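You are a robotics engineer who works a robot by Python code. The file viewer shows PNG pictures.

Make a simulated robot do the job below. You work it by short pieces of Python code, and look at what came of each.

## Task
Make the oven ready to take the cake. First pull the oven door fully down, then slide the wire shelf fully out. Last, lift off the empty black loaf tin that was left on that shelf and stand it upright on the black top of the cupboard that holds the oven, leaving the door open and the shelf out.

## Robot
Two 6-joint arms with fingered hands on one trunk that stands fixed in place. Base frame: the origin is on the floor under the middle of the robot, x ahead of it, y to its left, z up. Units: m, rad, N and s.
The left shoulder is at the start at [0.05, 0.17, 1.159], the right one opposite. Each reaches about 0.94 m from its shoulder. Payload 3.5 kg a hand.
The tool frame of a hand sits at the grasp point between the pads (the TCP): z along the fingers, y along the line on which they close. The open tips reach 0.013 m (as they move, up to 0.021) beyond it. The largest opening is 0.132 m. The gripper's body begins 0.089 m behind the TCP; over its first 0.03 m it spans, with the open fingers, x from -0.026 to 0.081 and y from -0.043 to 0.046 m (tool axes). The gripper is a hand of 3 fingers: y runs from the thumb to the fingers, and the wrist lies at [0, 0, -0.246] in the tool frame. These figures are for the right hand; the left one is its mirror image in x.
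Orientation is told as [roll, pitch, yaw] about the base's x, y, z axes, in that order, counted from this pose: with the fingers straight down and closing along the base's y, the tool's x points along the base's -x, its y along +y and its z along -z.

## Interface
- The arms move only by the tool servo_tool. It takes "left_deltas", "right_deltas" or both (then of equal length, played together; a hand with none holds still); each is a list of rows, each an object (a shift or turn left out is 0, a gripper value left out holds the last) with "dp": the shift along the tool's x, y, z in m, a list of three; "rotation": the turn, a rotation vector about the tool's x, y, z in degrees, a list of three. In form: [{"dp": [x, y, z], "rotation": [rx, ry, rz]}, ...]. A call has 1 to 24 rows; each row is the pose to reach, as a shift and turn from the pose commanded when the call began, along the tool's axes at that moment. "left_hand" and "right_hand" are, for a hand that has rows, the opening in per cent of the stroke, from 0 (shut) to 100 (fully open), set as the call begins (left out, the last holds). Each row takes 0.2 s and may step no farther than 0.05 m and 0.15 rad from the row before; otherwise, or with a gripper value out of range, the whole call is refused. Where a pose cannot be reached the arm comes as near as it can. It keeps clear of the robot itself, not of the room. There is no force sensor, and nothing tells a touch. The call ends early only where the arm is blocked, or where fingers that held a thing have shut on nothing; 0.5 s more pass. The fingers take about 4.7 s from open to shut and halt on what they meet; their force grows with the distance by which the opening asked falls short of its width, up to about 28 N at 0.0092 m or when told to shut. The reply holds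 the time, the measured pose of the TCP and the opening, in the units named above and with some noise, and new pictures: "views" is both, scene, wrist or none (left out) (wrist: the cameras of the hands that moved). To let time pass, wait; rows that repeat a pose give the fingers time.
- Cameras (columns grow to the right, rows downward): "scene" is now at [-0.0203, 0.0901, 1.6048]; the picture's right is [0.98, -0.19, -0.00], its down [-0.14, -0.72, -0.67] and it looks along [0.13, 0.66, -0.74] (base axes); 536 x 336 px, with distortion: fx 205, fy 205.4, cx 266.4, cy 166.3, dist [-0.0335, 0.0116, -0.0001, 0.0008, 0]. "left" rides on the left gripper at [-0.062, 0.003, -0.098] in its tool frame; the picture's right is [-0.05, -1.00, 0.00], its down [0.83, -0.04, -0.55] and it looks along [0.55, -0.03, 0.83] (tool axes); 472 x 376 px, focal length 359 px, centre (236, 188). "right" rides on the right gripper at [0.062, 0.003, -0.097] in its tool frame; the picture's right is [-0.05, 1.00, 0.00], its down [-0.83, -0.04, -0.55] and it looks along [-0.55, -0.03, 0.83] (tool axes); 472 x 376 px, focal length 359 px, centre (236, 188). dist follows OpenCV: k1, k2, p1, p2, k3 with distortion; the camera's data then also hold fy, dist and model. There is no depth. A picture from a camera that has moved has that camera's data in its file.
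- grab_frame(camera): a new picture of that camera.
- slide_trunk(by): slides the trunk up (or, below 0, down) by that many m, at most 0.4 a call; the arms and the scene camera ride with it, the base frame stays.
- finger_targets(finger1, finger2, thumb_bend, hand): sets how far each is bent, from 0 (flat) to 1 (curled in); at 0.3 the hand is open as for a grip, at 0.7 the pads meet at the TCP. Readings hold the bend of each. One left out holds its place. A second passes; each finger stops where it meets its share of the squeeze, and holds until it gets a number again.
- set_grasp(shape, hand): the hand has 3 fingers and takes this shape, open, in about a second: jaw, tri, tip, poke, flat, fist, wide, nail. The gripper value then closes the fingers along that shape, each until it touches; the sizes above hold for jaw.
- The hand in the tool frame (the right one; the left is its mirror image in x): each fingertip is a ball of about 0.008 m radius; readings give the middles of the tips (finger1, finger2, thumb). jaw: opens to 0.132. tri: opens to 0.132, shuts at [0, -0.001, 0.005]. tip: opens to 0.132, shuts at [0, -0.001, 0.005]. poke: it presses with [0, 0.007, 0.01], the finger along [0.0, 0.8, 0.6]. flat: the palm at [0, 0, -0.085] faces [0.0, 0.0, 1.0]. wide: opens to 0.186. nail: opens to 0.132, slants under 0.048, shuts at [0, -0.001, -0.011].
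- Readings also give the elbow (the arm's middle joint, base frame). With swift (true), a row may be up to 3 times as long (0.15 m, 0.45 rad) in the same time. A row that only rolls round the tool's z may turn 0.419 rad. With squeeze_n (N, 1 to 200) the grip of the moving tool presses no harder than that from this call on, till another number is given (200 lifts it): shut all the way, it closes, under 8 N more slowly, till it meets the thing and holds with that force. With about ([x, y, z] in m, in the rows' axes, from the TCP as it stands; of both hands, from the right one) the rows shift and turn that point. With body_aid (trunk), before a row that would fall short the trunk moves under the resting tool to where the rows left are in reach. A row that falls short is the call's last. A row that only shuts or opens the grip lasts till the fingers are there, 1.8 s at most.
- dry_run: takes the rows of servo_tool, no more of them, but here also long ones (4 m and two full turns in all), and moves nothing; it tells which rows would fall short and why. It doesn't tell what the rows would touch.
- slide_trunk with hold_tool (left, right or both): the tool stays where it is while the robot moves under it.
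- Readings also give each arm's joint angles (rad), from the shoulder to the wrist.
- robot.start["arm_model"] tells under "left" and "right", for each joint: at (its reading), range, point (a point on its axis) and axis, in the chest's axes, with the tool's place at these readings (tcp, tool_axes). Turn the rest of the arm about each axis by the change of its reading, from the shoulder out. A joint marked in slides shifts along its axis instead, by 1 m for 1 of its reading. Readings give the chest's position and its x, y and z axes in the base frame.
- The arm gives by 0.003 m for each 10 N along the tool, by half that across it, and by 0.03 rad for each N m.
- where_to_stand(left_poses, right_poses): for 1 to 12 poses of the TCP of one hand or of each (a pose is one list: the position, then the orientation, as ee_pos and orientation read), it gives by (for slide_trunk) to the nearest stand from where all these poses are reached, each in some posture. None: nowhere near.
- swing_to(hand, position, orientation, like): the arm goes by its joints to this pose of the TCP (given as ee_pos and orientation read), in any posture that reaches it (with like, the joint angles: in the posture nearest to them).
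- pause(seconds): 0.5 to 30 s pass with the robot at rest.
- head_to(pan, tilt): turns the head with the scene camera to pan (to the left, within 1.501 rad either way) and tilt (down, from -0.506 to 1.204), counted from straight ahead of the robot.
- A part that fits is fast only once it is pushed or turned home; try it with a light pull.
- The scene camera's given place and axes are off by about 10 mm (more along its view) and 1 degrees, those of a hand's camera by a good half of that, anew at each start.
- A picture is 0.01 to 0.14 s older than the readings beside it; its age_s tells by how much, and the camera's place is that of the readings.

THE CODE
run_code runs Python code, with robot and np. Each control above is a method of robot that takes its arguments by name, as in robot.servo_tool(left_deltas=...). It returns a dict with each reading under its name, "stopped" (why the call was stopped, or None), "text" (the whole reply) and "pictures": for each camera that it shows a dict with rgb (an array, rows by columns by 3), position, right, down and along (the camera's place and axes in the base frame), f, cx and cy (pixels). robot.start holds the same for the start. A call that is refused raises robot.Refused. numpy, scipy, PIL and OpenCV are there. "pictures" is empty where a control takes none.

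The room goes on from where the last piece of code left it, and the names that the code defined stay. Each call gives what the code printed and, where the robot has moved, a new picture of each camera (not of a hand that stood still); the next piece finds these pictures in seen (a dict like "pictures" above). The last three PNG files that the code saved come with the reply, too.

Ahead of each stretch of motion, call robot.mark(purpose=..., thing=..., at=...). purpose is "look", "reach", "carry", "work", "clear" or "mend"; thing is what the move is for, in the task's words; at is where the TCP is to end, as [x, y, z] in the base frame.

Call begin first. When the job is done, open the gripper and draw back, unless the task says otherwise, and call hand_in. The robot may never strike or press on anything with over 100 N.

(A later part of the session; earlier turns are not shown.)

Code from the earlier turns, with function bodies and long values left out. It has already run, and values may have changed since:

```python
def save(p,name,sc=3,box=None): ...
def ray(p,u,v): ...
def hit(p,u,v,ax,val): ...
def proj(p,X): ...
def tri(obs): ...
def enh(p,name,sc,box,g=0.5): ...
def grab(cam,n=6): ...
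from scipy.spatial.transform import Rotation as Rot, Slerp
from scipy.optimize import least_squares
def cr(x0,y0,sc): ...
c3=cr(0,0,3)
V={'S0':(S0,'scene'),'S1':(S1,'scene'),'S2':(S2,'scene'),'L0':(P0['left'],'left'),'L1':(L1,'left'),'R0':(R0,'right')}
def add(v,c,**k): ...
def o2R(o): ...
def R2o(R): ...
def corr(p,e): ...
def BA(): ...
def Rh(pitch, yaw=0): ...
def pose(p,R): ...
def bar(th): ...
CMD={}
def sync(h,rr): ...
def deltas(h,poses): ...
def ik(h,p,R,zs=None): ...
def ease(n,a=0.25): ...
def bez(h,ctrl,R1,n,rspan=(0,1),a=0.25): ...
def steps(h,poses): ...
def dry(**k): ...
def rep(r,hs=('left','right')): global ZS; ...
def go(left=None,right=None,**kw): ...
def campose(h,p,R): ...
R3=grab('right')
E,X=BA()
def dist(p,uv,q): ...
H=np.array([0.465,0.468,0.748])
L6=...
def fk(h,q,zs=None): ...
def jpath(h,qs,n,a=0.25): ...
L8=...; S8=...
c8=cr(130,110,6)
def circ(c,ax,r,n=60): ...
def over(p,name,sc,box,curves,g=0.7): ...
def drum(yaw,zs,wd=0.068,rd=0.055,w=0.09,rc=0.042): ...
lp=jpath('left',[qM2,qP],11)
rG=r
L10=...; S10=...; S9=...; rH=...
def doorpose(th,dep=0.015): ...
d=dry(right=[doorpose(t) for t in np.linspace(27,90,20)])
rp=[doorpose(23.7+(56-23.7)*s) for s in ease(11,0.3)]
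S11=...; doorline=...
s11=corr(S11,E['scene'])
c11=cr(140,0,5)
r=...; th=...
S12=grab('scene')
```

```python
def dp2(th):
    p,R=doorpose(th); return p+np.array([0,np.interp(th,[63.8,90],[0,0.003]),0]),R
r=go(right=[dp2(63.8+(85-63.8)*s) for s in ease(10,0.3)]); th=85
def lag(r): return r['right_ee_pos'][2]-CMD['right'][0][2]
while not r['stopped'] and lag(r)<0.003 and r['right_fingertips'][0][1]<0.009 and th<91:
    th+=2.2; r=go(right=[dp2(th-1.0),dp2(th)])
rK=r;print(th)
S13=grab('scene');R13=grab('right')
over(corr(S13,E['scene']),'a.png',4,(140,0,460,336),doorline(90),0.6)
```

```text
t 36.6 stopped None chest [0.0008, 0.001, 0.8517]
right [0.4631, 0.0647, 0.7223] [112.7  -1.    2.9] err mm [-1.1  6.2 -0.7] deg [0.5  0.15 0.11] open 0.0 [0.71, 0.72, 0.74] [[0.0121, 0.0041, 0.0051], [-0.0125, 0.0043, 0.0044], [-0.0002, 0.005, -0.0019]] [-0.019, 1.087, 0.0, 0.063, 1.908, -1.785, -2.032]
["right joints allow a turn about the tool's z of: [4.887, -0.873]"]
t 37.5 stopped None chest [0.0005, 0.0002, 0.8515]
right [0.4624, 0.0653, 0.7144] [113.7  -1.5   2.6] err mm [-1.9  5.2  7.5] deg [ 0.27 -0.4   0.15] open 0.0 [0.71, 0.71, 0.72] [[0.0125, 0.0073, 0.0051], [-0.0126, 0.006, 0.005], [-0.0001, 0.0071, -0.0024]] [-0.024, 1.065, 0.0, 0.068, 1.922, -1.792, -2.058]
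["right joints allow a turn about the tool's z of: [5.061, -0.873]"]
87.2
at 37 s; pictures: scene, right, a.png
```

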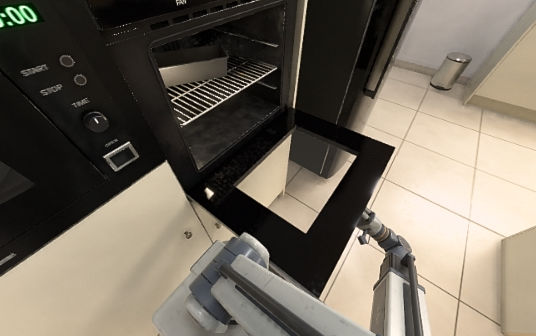

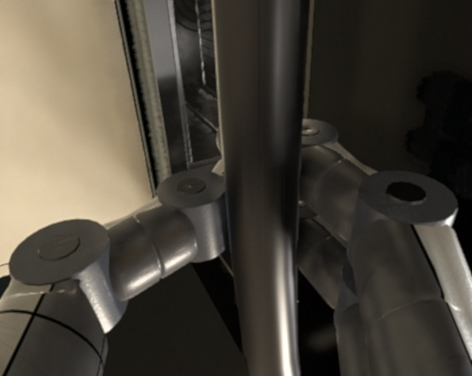

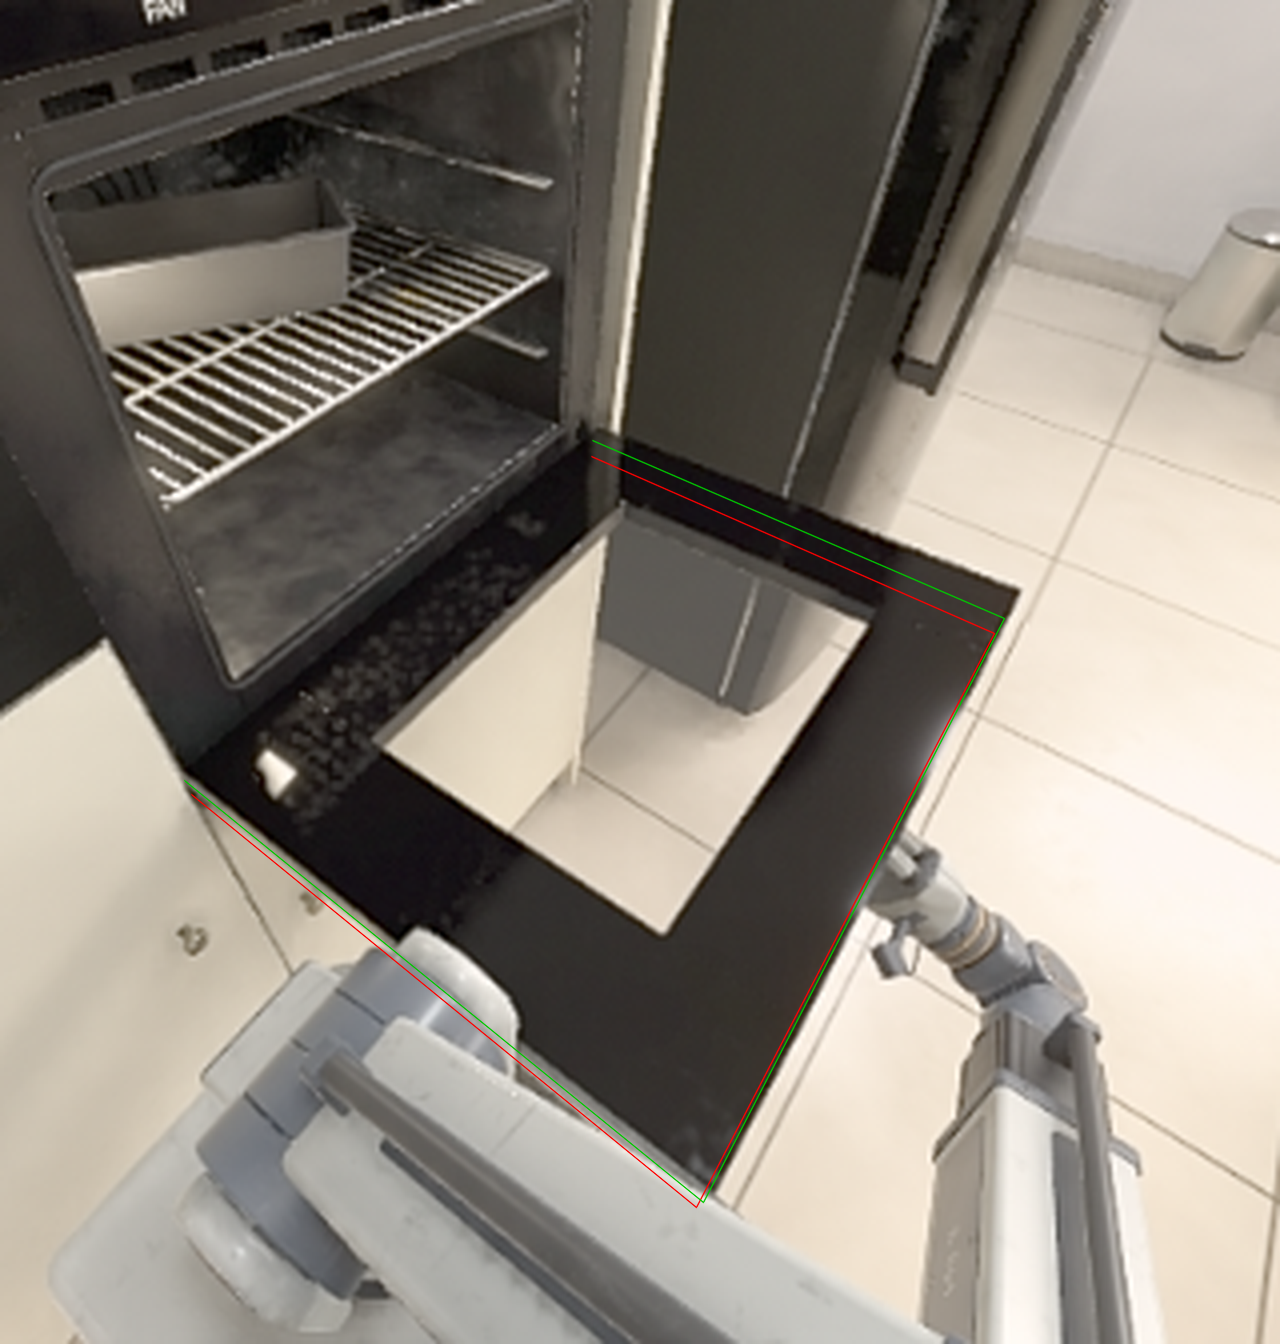

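```python
V['S10']=(S10,'scene');V['L8']=(L8,'left');V['S9']=(S9,'scene');V['L6']=(L6,'left');V['S11']=(S11,'scene');V['S8']=(S8,'scene')
add('S10',c3,btn=(361,470),ck=(656,678),f0=(1069,709),f1=(1155,537),f3=(859,577),dl24=(573,313))
add('L8',c3,f3=(184,358))
add('S8',c8,f3=(915,623),shL=(482,527),shR=(864,181),dl24=(603,697),f0=(1267,862))
add('S11',c11,shL=(207,627),shR=(684,340))
add('L6',c3,shL=(1191,857),shR=(622,420))
E,X=BA()
s13=corr(S13,E['scene']);c13=cr(140,0,4)
print([hit(s13,*c13(*uv),0,0.7415) for uv in[(1021,590),(800,503),(625,433)]],[hit(s13,*c13(*uv),0,0.6425) for uv in[(879,612),(624,502),(868,625),(612,530)]],[hit(s13,*c13(*uv),0,0.26) for uv in[(665,937),(372,742)]])
enh(S13,'a.png',8,(170,150,340,320),0.6);enh(S13,'b.png',8,(260,85,410,215),0.6)
```

```text
cost 25.85351789427529 221
scene [-0.0164 -0.0052 -0.0054 -0.0013 -0.0045 -0.0257] [0.0023 0.0022 0.0016 0.0019 0.0021 0.0018]
left [-0.0015 -0.0012  0.0058  0.0007 -0.0034 -0.0021] [0.0042 0.003  0.003  0.0028 0.0029 0.0022]
right [-0.0004  0.0112  0.0059  0.001   0.003   0.0068] [0.0034 0.0038 0.0037 0.0028 0.0022 0.0027]
OFF [0.2899 0.4514 1.3214] [0.0022 0.0024 0.0028]
btn [0.0613 0.4459 1.0258] [0.0014 0.0029 0.0037]
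ck [0.1889 0.4372 0.4913] [0.0022 0.0027 0.0051]
clock [0.0621 0.4447 1.2568] [0.0025 0.0134 0.0127]
disp [0.683  0.4509 1.2488] [0.0026 0.0021 0.0024]
dl24 [0.1438 0.2647 1.1712] [0.0016 0.0024 0.0029]
doorBL [0.1401 0.4546 0.7357] [0.0024 0.0029 0.0046]
doorBR [0.7424 0.452  0.7373] [0.0031 0.0023 0.0057]
doorTL [0.1442 0.4517 1.2174] [0.0016 0.0024 0.0033]
doorTR [0.742  0.4524 1.2164] [0.0026 0.0022 0.0026]
f0 [ 0.7928 -0.1034  0.    ] [0.0035 0.003  0.002 ]
f1 [ 1.3863 -0.1052  0.    ] [0.0049 0.0038 0.002 ]
f2 [ 1.9717 -0.1043 -0.    ] [0.0086 0.0054 0.002 ]
f3 [0.7856 0.4592 0.0286] [0.0116 0.0097 0.0265]
frameTR [0.7509 0.448  1.3547] [0.0194 0.0097 0.0074]
k160 [0.4569 0.4521 1.2569] [0.0025 0.0031 0.0024]
knob1 [0.2894 0.4325 1.2784] [0.0022 0.0027 0.0026]
knob2 [0.4333 0.4325 1.2784] [0.0032 0.0029 0.0028]
knob3 [0.5774 0.4337 1.2783] [0.0025 0.0022 0.0024]
logo [0.4375 0.4517 0.7826] [0.0021 0.002  0.0037]
lth [0.6839 0.0953 1.1144] [0.0021 0.0015 0.0021]
rf1 [ 0.6719 -0.0951  1.0742] [0.0019 0.0016 0.0019]
shL [0.2286 0.498  0.9722] [0.0019 0.0029 0.0032]
shR [0.6595 0.4939 0.9745] [0.0026 0.0026 0.0031]
t160 [0.466  0.4518 1.2479] [0.0024 0.0024 0.0025]
topback [0.7752 1.0759 1.3983] [0.0268 0.0347 0.0087]
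topc [0.7711 0.4354 1.3999] [0.0289 0.0151 0.01  ]
winBL [0.2598 0.4513 0.8437] [0.0019 0.002  0.0032]
winBR [0.6427 0.4522 0.8438] [0.0024 0.0022 0.0032]
winTR [0.6429 0.4516 1.1178] [0.0024 0.0019 0.0028]
[('S10', 'f3', array([-1.2, -2.9]))]
[array([0.7415, 0.0009, 0.7899]), array([0.7415, 0.2209, 0.7836]), array([0.7415, 0.4344, 0.78  ])] [array([0.6425, 0.0968, 0.7807]), array([0.6425, 0.3724, 0.7732]), array([0.6425, 0.1005, 0.761 ]), array([0.6425, 0.3825, 0.7299])] [array([0.26  , 0.0972, 0.7752]), array([0.26  , 0.3734, 0.7658])]
at 37 s; pictures: a.png, b.png
```

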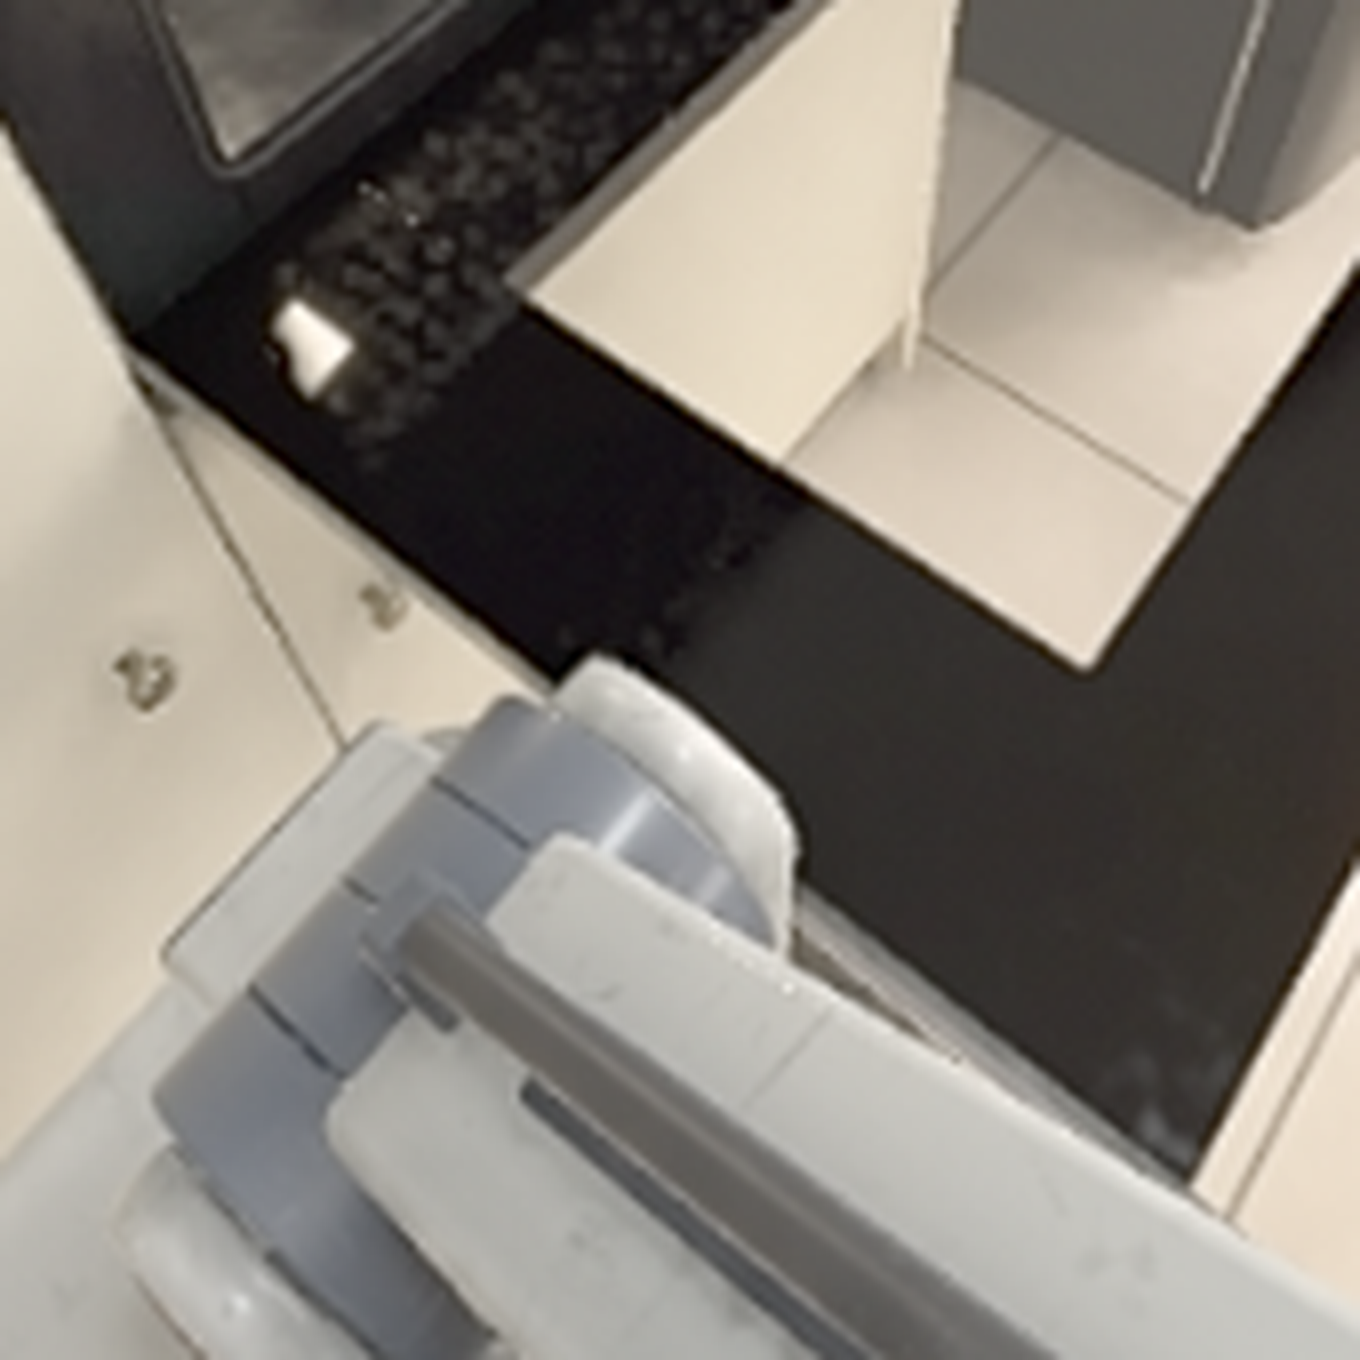

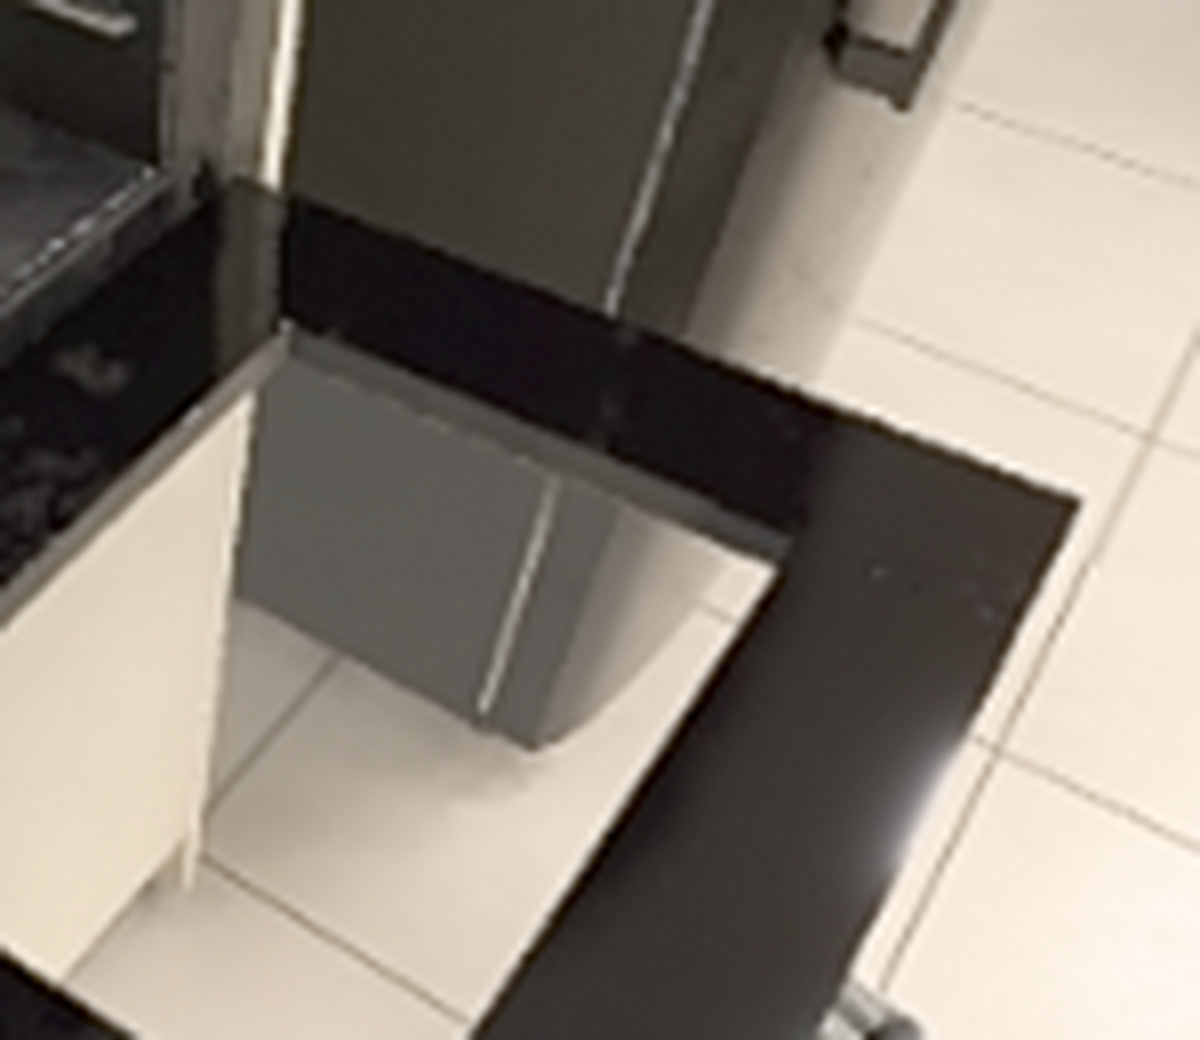

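```python
def hitp(p,u,v,c,n):
    o,d=ray(p,u,v); return o+d*((c-o)@n)/(d@n)
L13=grab('left'); l13=corr(L13,E['left']); l10=corr(L10,E['left'])
enh(L13,'a.png',5,(110,140,400,376),1.0); enh(L10,'b.png',5,(110,140,400,376),1.0)
s11=corr(S11,E['scene']); l6=corr(L6,E['left']); r3=corr(R3,E['right']); s8=corr(S8,E['scene'])
def linefit(obs,x0):
    def f(q):
        out=[]
        for p,uv in obs:
            o,d=ray(p,*uv); n=np.cross(d,[1,0,0]); n/=np.linalg.norm(n); out.append((np.array([0,*q])-o)@n)
        return out
    so=least_squares(f,x0); return so.x,(so.fun*1000).round(1)
print(linefit([(s11,c11(250,604)),(s11,c11(450,480)),(s11,c11(650,359)),(l6,c3(700,478)),(l6,c3(900,635)),(l6,c3(1150,826)),(r3,c3(232,20)),(r3,c3(343,440)),(s8,c8(600,425))],[0.495,0.973]))
print('tin base',[hit(l6,*c3(*uv),2,0.977) for uv in[(645,692),(765,686),(872,905)]],[hit(s11,*c11(*uv),2,0.977) for uv in[(432,376),(132,430)]])
print(tri([(l6,*c3(750,745)),(s11,*c11(438,284))]))
```

```text
(array([0.4939, 0.9746]), array([-0.6,  0. ,  0.1, -0.6,  1.4,  1.6, -0.3, -0.3, -1.3]))
tin base [array([0.5392, 0.6641, 0.977 ]), array([0.4895, 0.5922, 0.977 ]), array([0.3062, 0.7098, 0.977 ])] [array([0.4992, 0.5983, 0.977 ]), array([0.3246, 0.7053, 0.977 ])]
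(array([0.4932, 0.5702, 1.0458]), [array([-0.6,  1.4]), array([0.5, 0.7])])
at 37 s; pictures: a.png, b.png
```

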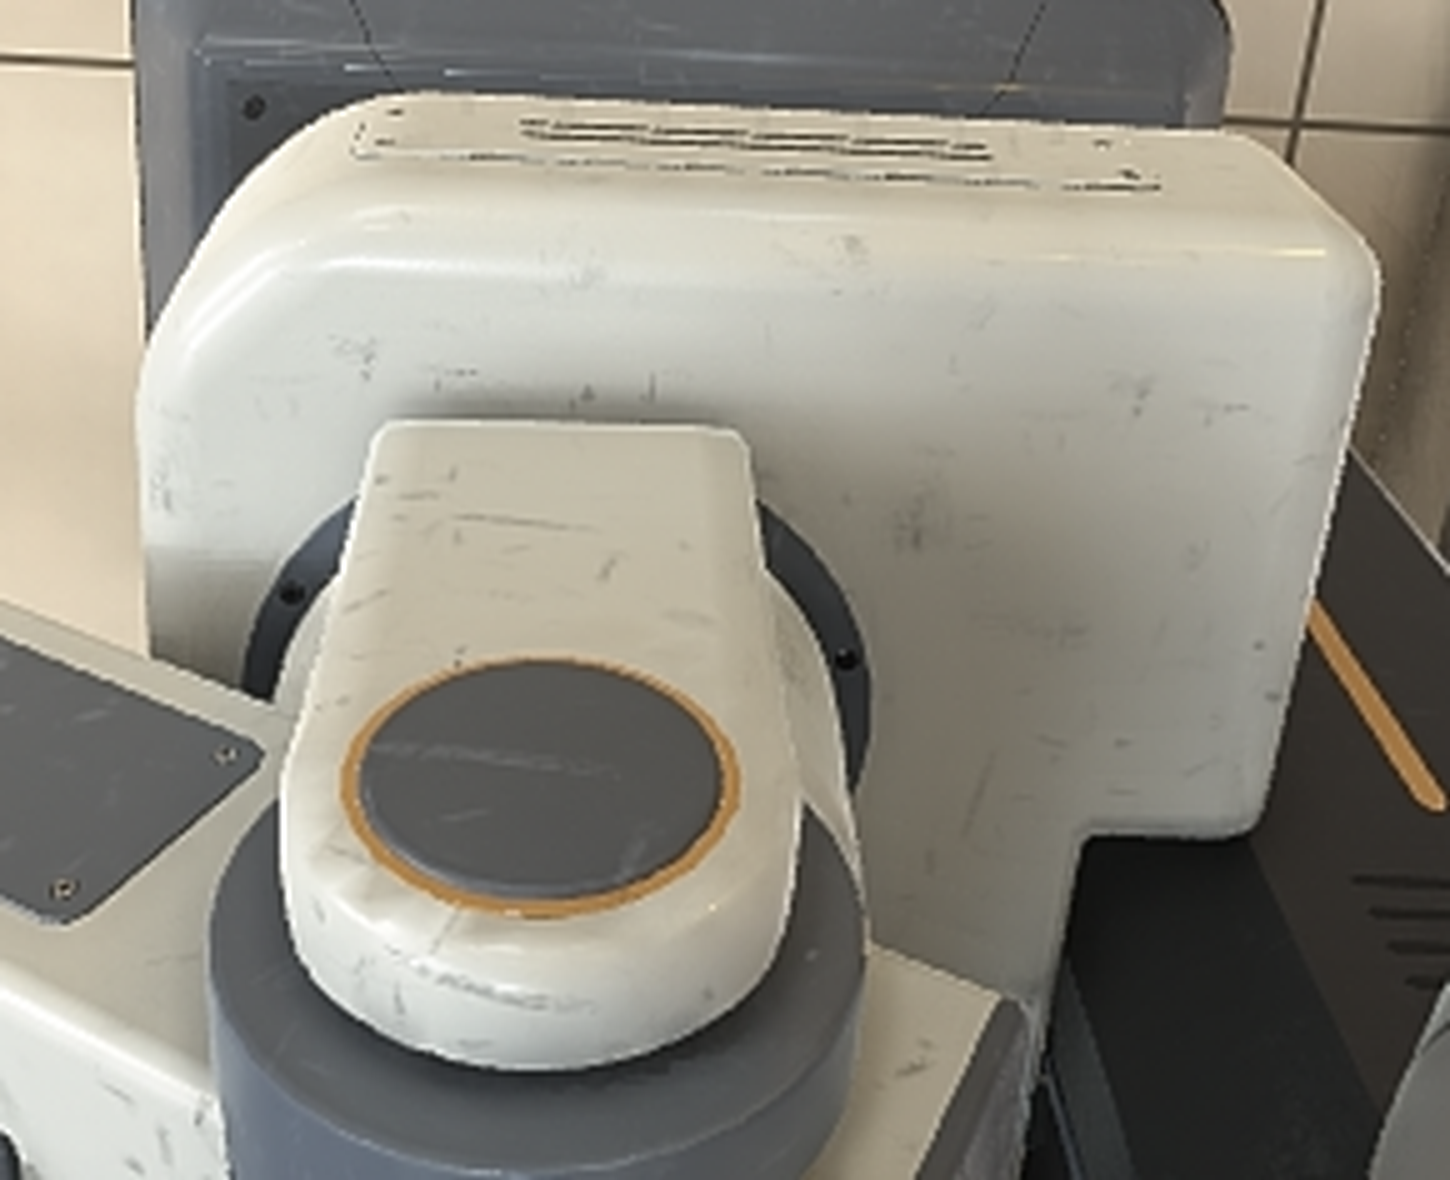

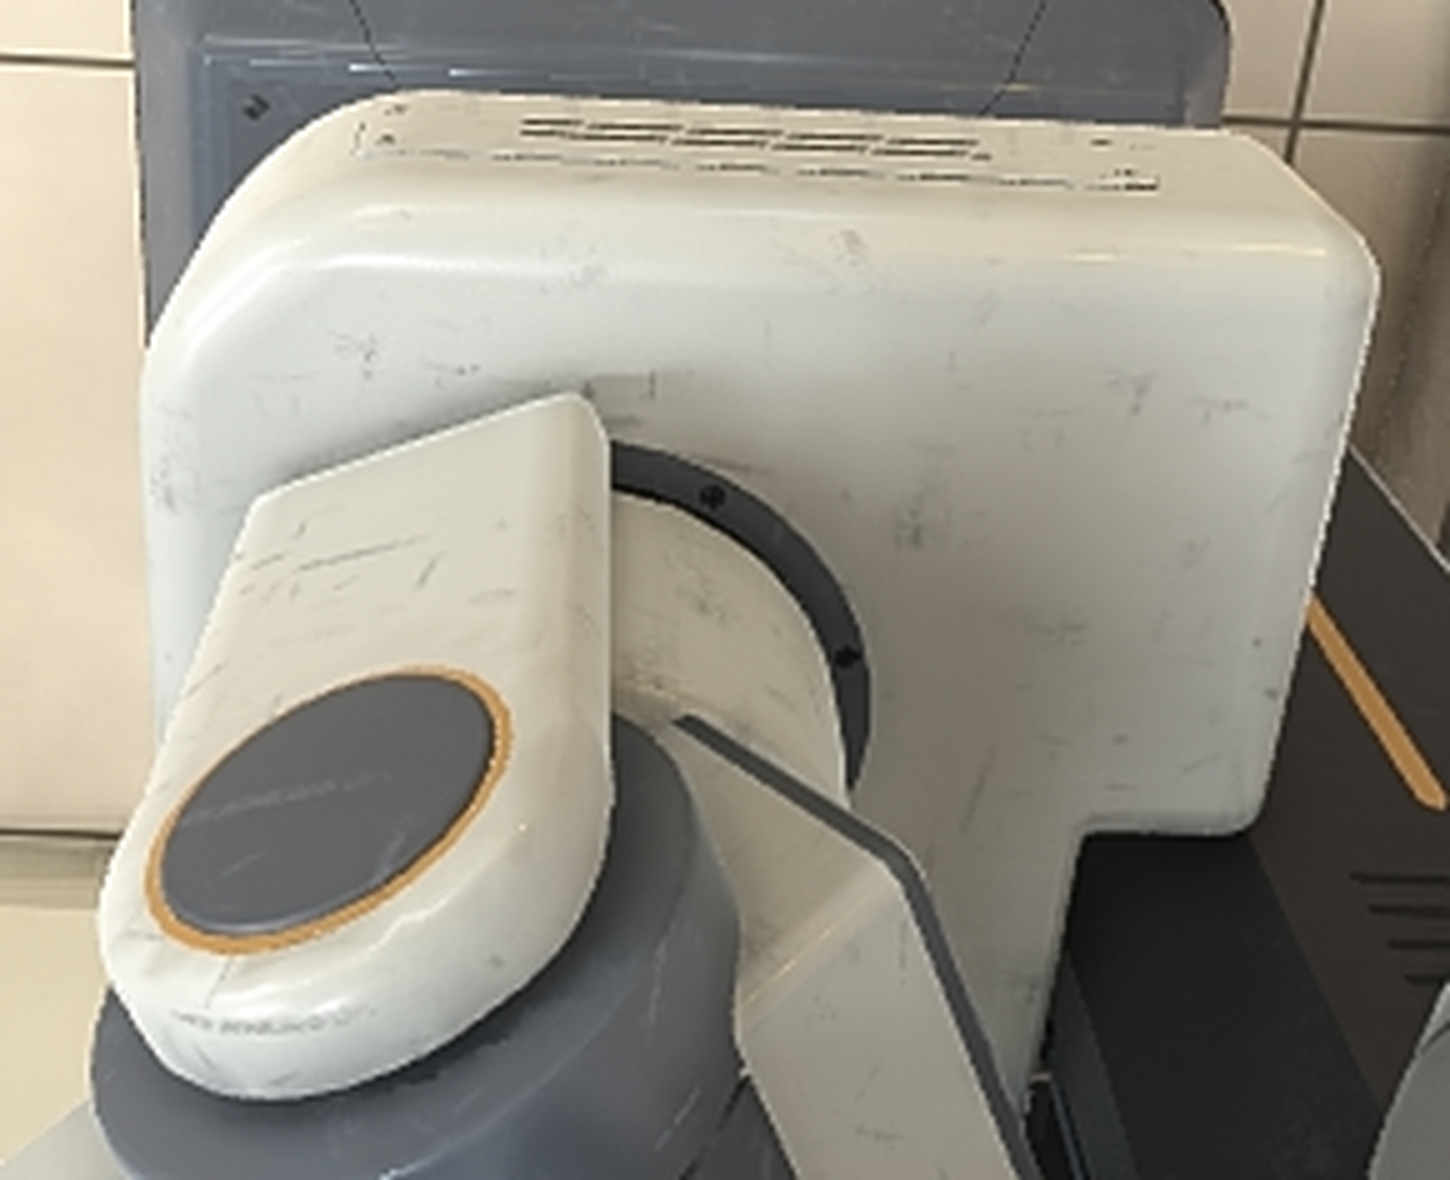

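```python
ca=cr(110,140,5)
print(hit(l13,*ca(542,780),2,0.8525),hit(l10,*ca(332,805),2,0.8525))
for w in(0.083,0.086):
    print(w,[hit(l13,*ca(*uv),1,-0.17-w)-[0.05,0,0.8525] for uv in[(542,780),(390,421),(730,428),(560,424)]],[hit(l13,*ca(*uv),1,-0.17-w+0.005)-[0.05,0,0.8525] for uv in[(372,440),(750,448),(280,790),(802,790)]])
print([hit(l13,*ca(*uv),2,0.709) for uv in[(137,420),(150,640),(190,355),(290,265),(800,265),(243,690),(872,700)]])
```

```text
[ 0.0547 -0.2603  0.8525] [ 0.0867 -0.2528  0.8525]
0.083 [array([ 0.0048, -0.253 , -0.0093]), array([ 0.0421, -0.253 , -0.1274]), array([-0.0315, -0.253 , -0.1312]), array([ 0.0056, -0.253 , -0.1295])] [array([ 0.046 , -0.248 , -0.1278]), array([-0.0363, -0.248 , -0.1318]), array([ 0.0454, -0.248 , -0.0108]), array([-0.0365, -0.248 , -0.0158])]
0.086 [array([ 0.0048, -0.256 , -0.0055]), array([ 0.0414, -0.256 , -0.1216]), array([-0.0309, -0.256 , -0.1253]), array([ 0.0055, -0.256 , -0.1237])] [array([ 0.0453, -0.251 , -0.1222]), array([-0.0356, -0.251 , -0.1261]), array([ 0.0447, -0.251 , -0.0071]), array([-0.0359, -0.251 , -0.0119])]
[array([ 0.1507, -0.2422,  0.709 ]), array([ 0.1503, -0.1841,  0.709 ]), array([ 0.1382, -0.2589,  0.709 ]), array([ 0.1158, -0.2815,  0.709 ]), array([ 0.005 , -0.2871,  0.709 ]), array([ 0.1287, -0.171 ,  0.709 ]), array([-0.0222, -0.1754,  0.709 ])]
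at 37 s; pictures: none, as the robot has not moved
```

```python
pu,Ru=dp2(85.8); pu=pu+[0,0.001,0]
robot.mark(purpose="clear",thing="oven door handle",at=[0.47,-0.06,0.69])
r=go(right=[(pu,Ru)]*2,right_hand=32)
if r['right_opening']>0.036 and not r['stopped']:
    sync('right',r)
    Rs=Rh(8); rod=np.array([0.446,0.494,0.9746]); pre=rod-0.07*Rs[:,2]
    p0=CMD['right'][0]
    rp=bez('right',[p0-0.13*Ru[:,2],[0.485,-0.15,0.66],[0.49,-0.17,0.95],[0.47,0.05,1.0],pre],Rs,22,rspan=(0.08,0.6),a=0.17)
    print(np.array([np.r_[p,ik('right',p,R)] for p,R in rp]))
    d=dry(right=rp)
```

```text
t 38.3 stopped None chest [0.0, -0.0001, 0.8515]
right [0.4644, 0.0633, 0.7161] [113.2  -1.1   2.6] err mm [ 0.2  3.3 -1. ] deg [ 0.58  0.01 -0.06] open 0.0014 [0.68, 0.69, 0.75] [[0.0117, 0.0112, 0.0051], [-0.0121, 0.0094, 0.005], [0.0002, 0.0006, -0.0006]] [-0.017, 1.073, 0.0, 0.066, 1.915, -1.791, -2.044]
["right joints allow a turn about the tool's z of: [5.061, -0.873]"]
at 38 s; pictures: scene, right
```

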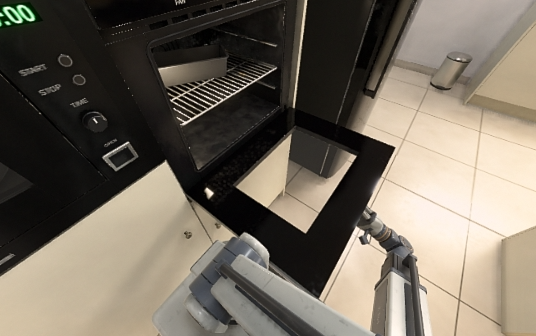

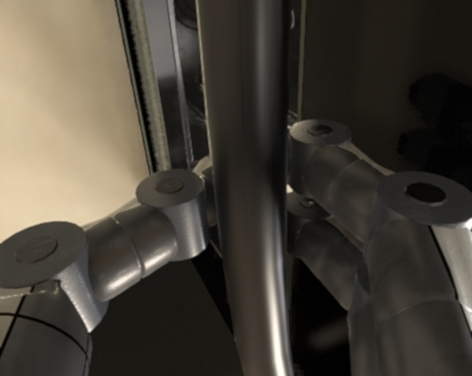

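```python
r=robot.pause(seconds=1.0); rep(r,['right'])
R14=grab('right',2); enh(R14,'a.png',2,None,0.6)
if r['right_opening']>0.036 and not r['stopped']:
    Rs=Rh(8); rod=np.array([0.446,0.494,0.9746]); pre=rod-0.07*Rs[:,2]
    p0=CMD['right'][0]
    rp=bez('right',[p0-0.13*Ru[:,2],[0.485,-0.15,0.66],[0.49,-0.17,0.95],[0.47,0.05,1.0],pre],Rs,22,rspan=(0.08,0.6),a=0.17)
    print(np.array([np.r_[p,ik('right',p,R)] for p,R in rp]))
    d=dry(right=rp)
```

```text
t 39.6 stopped None chest [0.0, -0.0003, 0.8517]
right [0.4634, 0.0624, 0.716] [113.   -1.1   2.6] err mm [-0.8  2.4 -1.1] deg [ 0.4   0.   -0.06] open 0.0433 [0.57, 0.57, 0.57] [[0.0119, 0.0296, 0.0053], [-0.0115, 0.0286, 0.0046], [0.0004, -0.0304, 0.0035]] [-0.014, 1.07, 0.0, 0.066, 1.911, -1.794, -2.044]
[[  0.4646   0.0544   0.7148   0.486   -0.309  -28.568  103.491 ]
 [  0.4656   0.0375   0.7083   0.491   -2.565  -29.152  105.551 ]
 [  0.4677   0.0087   0.6997   0.499   -6.362  -29.775  108.896 ]
 [  0.4714  -0.0326   0.6966   0.505  -12.086  -28.661  112.357 ]
 [  0.4759  -0.0725   0.715    0.503  -17.458  -24.727  114.869 ]
 [  0.479   -0.0925   0.7544   0.493  -20.178  -18.685  115.285 ]
 [  0.4801  -0.0914   0.7991   0.478  -20.41   -12.036  113.747 ]
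 [  0.4798  -0.0754   0.841    0.463  -18.881   -5.458  110.866 ]
 [  0.4784  -0.049    0.8773   0.451  -15.99     0.763  107.057 ]
 [  0.4762  -0.0154   0.9071   0.442  -11.992    6.447  102.644 ]
 [  0.4736   0.0228   0.9307   0.438   -7.096   11.473   97.919 ]
 [  0.4708   0.0638   0.9489   0.438   -1.504   15.762   93.133 ]
 [  0.4677   0.1066   0.9624   0.443    4.523   18.959   88.359 ]
 [  0.4646   0.1505   0.9722   0.449   10.502   20.032   82.998 ]
 [  0.4615   0.1948   0.979    0.458   16.417   20.513   77.681 ]
 [  0.4584   0.2395   0.9833   0.471   22.113   20.501   72.517 ]
 [  0.4553   0.2844   0.9856   0.486   27.477   20.099   67.588 ]
 [  0.4523   0.3293   0.9864   0.505   32.441   19.411   62.95  ]
 [  0.4495   0.3709   0.986    0.525   36.652   18.599   58.944 ]
 [  0.4475   0.4008   0.9852   0.541   39.457   17.948   56.234 ]
 [  0.4464   0.4187   0.9846   0.551   41.047   17.54    54.682 ]
 [  0.446    0.4247   0.9843   0.555   41.559   17.403   54.181 ]]
right steps (np.float64(0.045), 0.0566) ik [ 0.555 41.559 17.403 54.181]
every row is in reach
right fingertips at the last pose, as now bent (base frame): [[0.434, 0.435, 1.01], [0.458, 0.435, 1.01], [0.446, 0.426, 0.952]]
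at 40 s; pictures: scene, right, a.png
```

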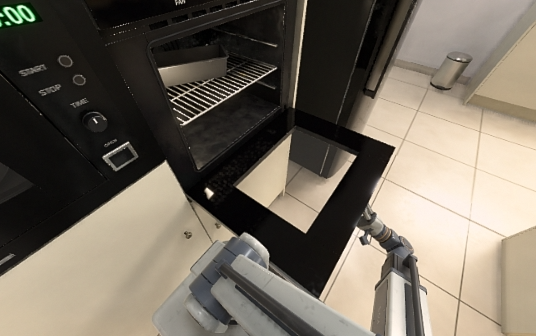

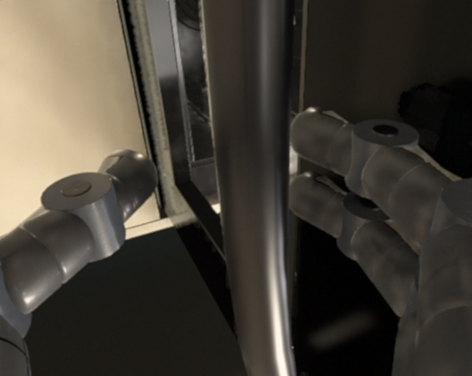

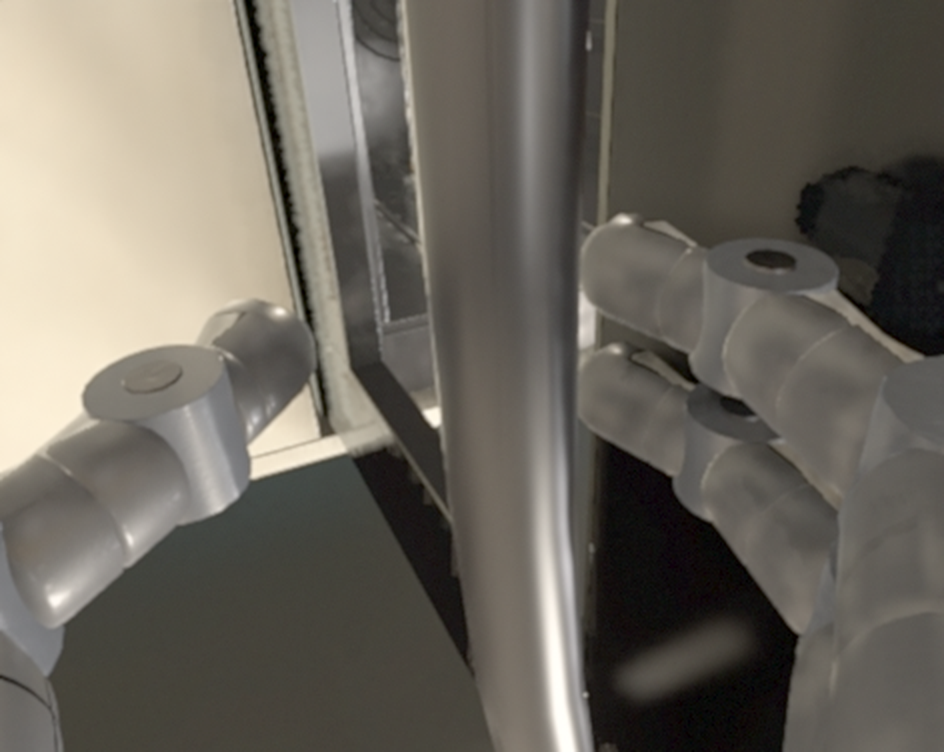

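```python
rp=bez('right',[p0-0.11*Ru[:,2],[0.475,-0.10,0.66],[0.48,-0.12,0.95],[0.47,0.08,1.0],pre],Rs,21,rspan=(0.06,0.55),a=0.17)
print(np.array([np.r_[p,ik('right',p,R)] for p,R in rp[:13]]))
d=dry(right=rp)
if 'every row is in reach' in d['text'] and max(ik('right',*q)[3] for q in rp)<113.5:
    robot.mark(purpose="reach",thing="wire shelf",at=[float(x) for x in pre])
    r=go(right=rp); rL=r
    S15=grab('scene');R15=grab('right')
    enh(S15,'a.png',5,(140,0,460,300),0.6);enh(R15,'b.png',3,None,0.7)
```

```text
[[  0.4645   0.0544   0.7148   0.486   -0.311  -28.57   103.494 ]
 [  0.4655   0.0375   0.7082   0.491   -2.574  -29.17   105.564 ]
 [  0.4673   0.0084   0.7001   0.497   -6.59   -29.449  108.585 ]
 [  0.4702  -0.0315   0.7058   0.495  -12.377  -26.975  111.278 ]
 [  0.4726  -0.0549   0.7407   0.482  -15.828  -21.294  111.885 ]
 [  0.4736  -0.0565   0.7836   0.465  -16.475  -14.594  110.37  ]
 [  0.4737  -0.0448   0.825    0.45   -15.399   -7.732  107.675 ]
 [  0.4731  -0.0235   0.8624   0.439  -12.996   -1.021  104.186 ]
 [  0.4719   0.0052   0.8946   0.433   -9.45     5.267  100.165 ]
 [  0.4702   0.0392   0.921    0.432   -4.934   10.897   95.879 ]
 [  0.4682   0.0769   0.9418   0.435    0.352   15.707   91.588 ]
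 [  0.4659   0.117    0.9576   0.441    5.953   18.405   86.933 ]
 [  0.4634   0.1585   0.9691   0.448   11.6     19.646   81.909 ]]
right steps (np.float64(0.0432), 0.0629) ik [ 0.555 41.559 17.403 54.181]
every row is in reach
right fingertips at the last pose, as now bent (base frame): [[0.434, 0.435, 1.01], [0.458, 0.435, 1.01], [0.446, 0.426, 0.952]]
t 44.9 stopped None chest [0.0, 0.0001, 0.8517]
right [0.4456, 0.4262, 0.9819] [82.5 -0.2  0.2] err mm [-0.4  1.5 -2.4] deg [ 0.51 -0.17  0.17] open 0.0433 [0.57, 0.57, 0.57] [[0.0119, 0.0296, 0.0053], [-0.0115, 0.0286, 0.0046], [0.0004, -0.0304, 0.0035]] [-0.726, 1.868, 0.0, 0.134, 1.169, -0.939, -1.094]
["right joints allow a turn about the tool's z of: [4.014, -1.92]"]
at 45 s; pictures: scene, right, a.png, b.png
```

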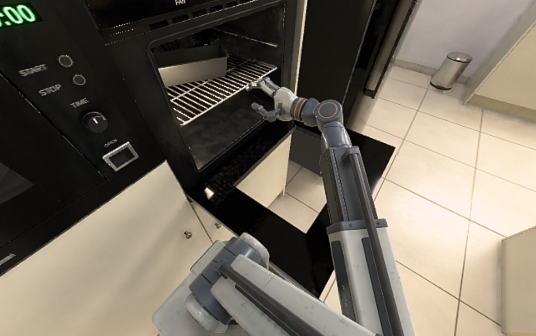

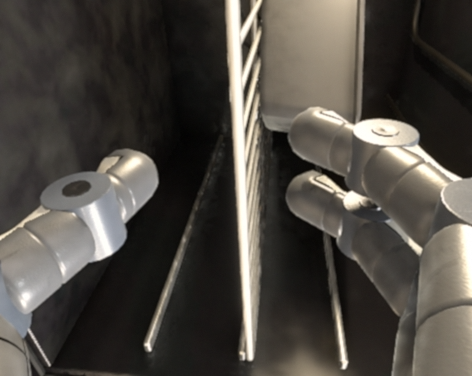

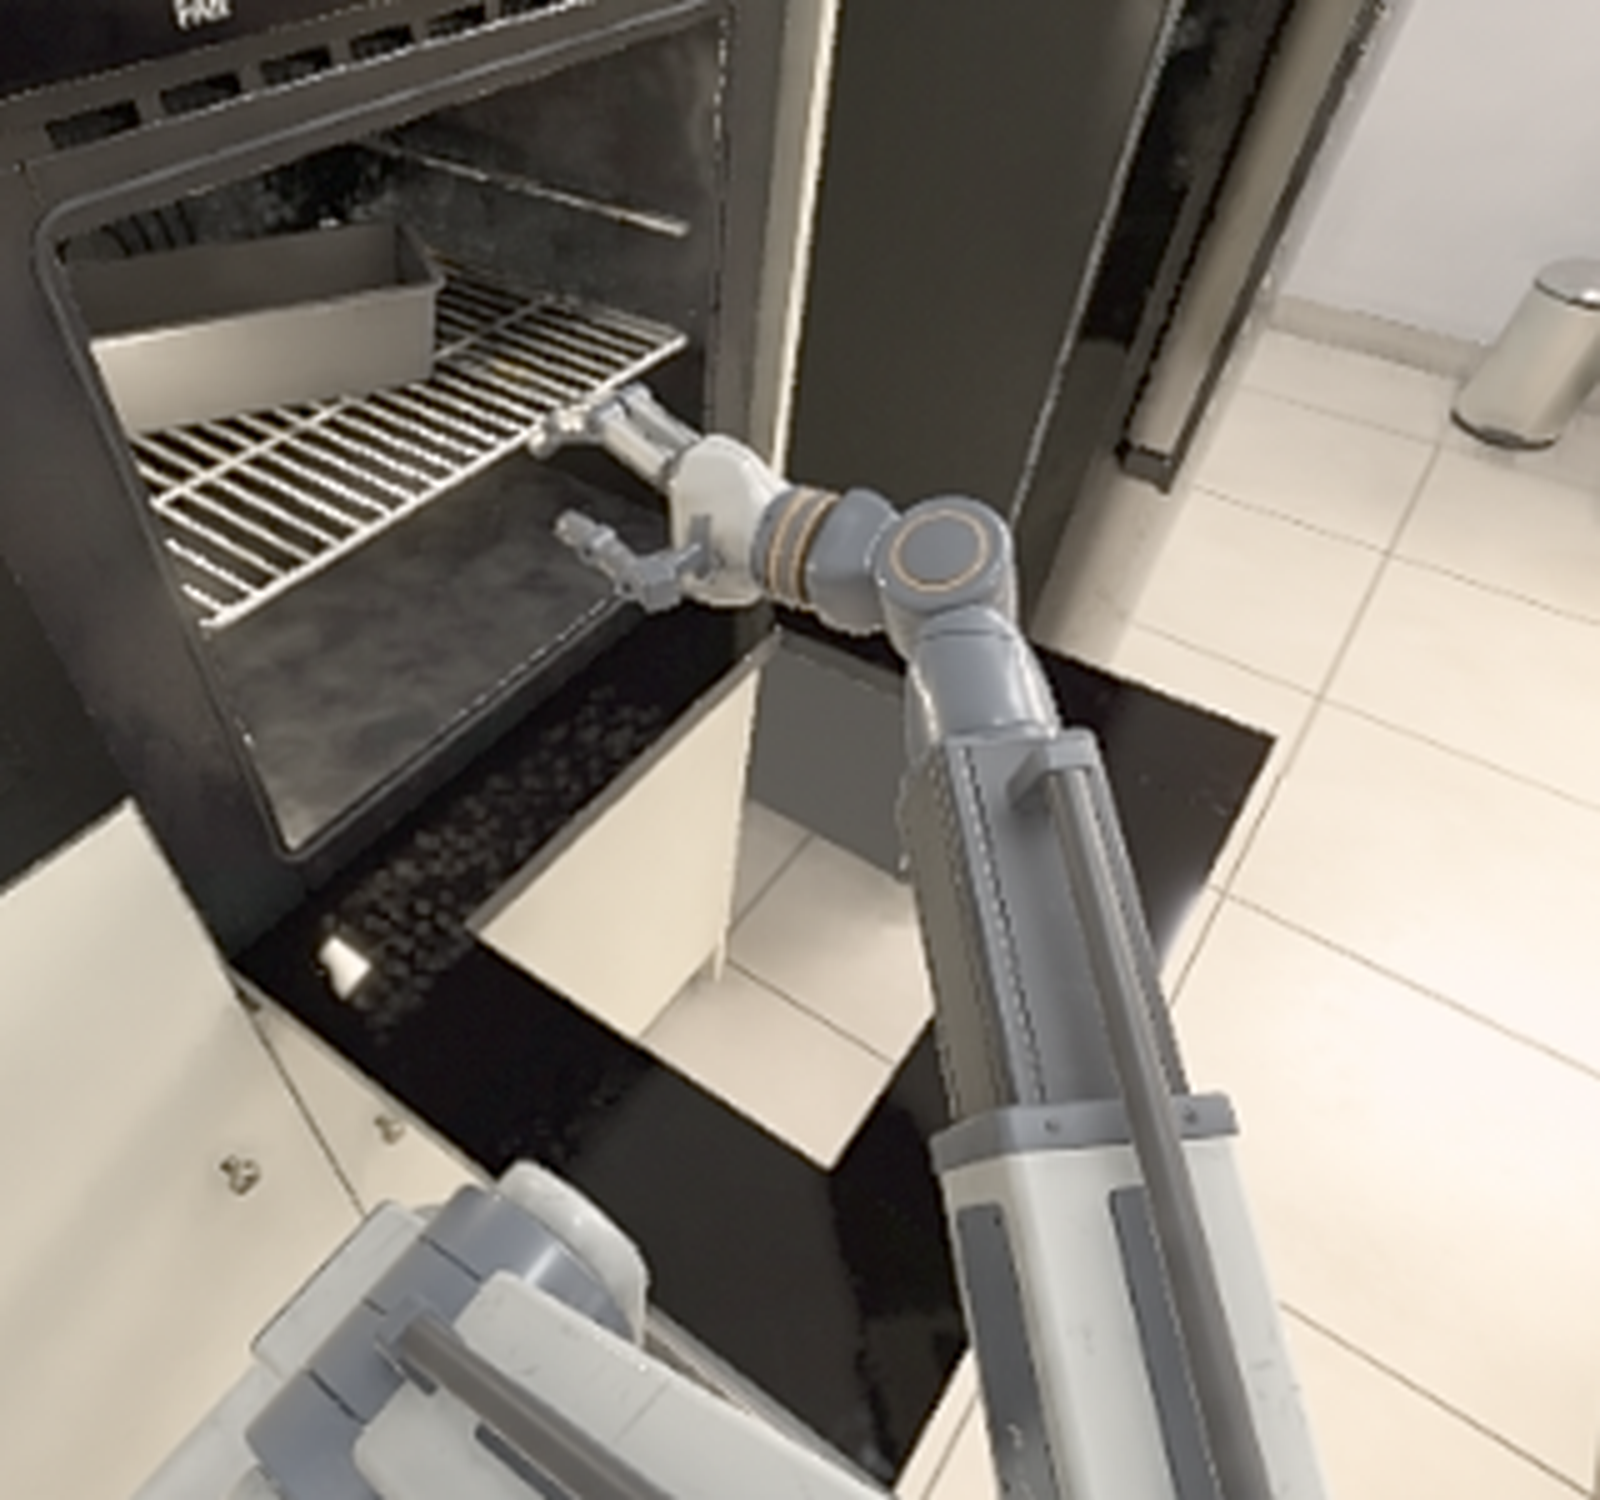

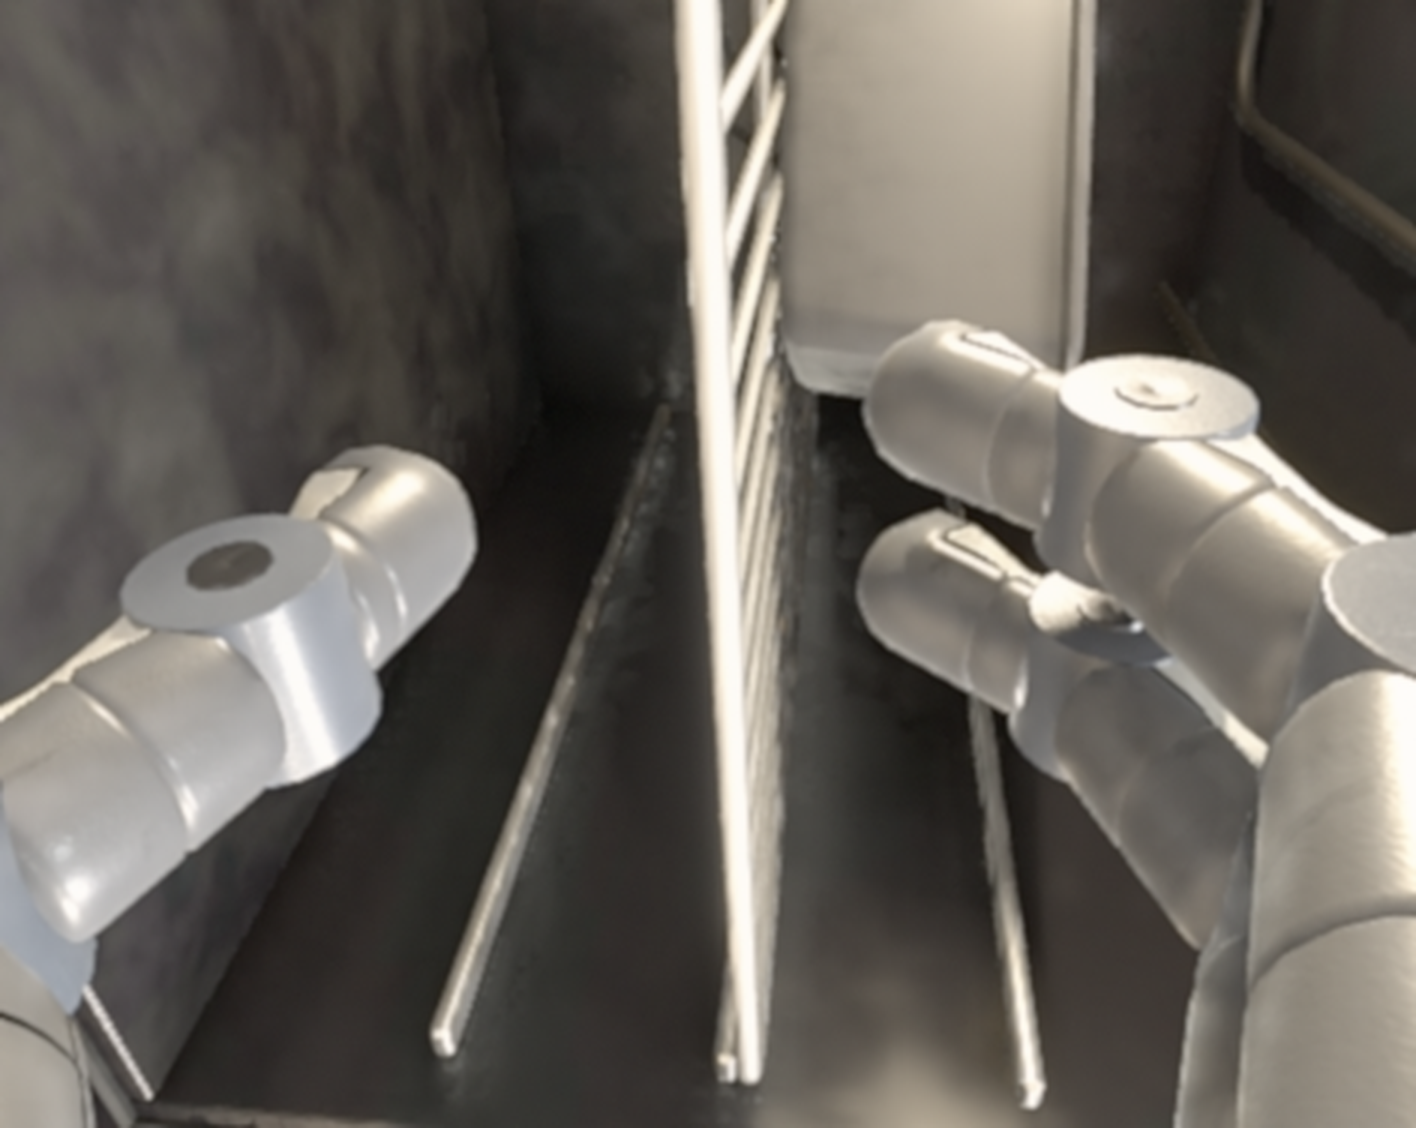

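```python
r15=corr(R15,E['right'])
print([hit(r15,*c3(*uv),1,0.494) for uv in[(698,20),(712,300),(728,600),(750,1075)]])
print('wires r15',[hit(r15,*c3(*uv),1,0.494)[0].round(4) for uv in[(703,160),(712,312),(720,432)]])
print('wires l6',[hit(l6,*c3(*uv),2,0.9746)[0].round(4) for uv in[(652,440),(681,462),(710,485),(738,507),(766,529),(794,551),(822,573),(850,595),(877,615),(904,637),(931,658),(958,679),(983,699),(1009,718),(1035,738),(1060,758),(1085,777)]])
print('wires r3',[hit(r3,*c3(*uv),2,0.9746)[0].round(4) for uv in[(230,12),(249,82),(267,150),(284,214),(300,273),(315,329),(329,383),(342,430)]])
d=robot.dry_run(right_deltas=[{'dp':[0,0,0]}]);print(d['text'],CMD['right'][0]+np.array(rL['right_fingertips'])@CMD['right'][1].T)
```

```text
[array([0.4088, 0.494 , 0.9755]), array([0.4482, 0.494 , 0.9755]), array([0.5058, 0.494 , 0.9757]), array([0.661 , 0.494 , 0.9755])]
wires r15 [np.float64(0.4271), np.float64(0.4501), np.float64(0.4711)]
wires l6 [np.float64(0.64), np.float64(0.6203), np.float64(0.6001), np.float64(0.5803), np.float64(0.5604), np.float64(0.5402), np.float64(0.5198), np.float64(0.4991), np.float64(0.4796), np.float64(0.4588), np.float64(0.4384), np.float64(0.4176), np.float64(0.3979), np.float64(0.3783), np.float64(0.3578), np.float64(0.3375), np.float64(0.3175)]
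wires r3 [np.float64(0.4426), np.float64(0.4622), np.float64(0.4825), np.float64(0.5029), np.float64(0.523), np.float64(0.5432), np.float64(0.5638), np.float64(0.583)]
every row is in reach
right fingertips at the last pose, as now bent (base frame): [[0.434, 0.435, 1.01], [0.458, 0.435, 1.01], [0.446, 0.426, 0.952]] [[0.4341 0.434  1.0129]
 [0.4575 0.4332 1.012 ]
 [0.4456 0.4239 0.9538]]
at 45 s; pictures: scene
```

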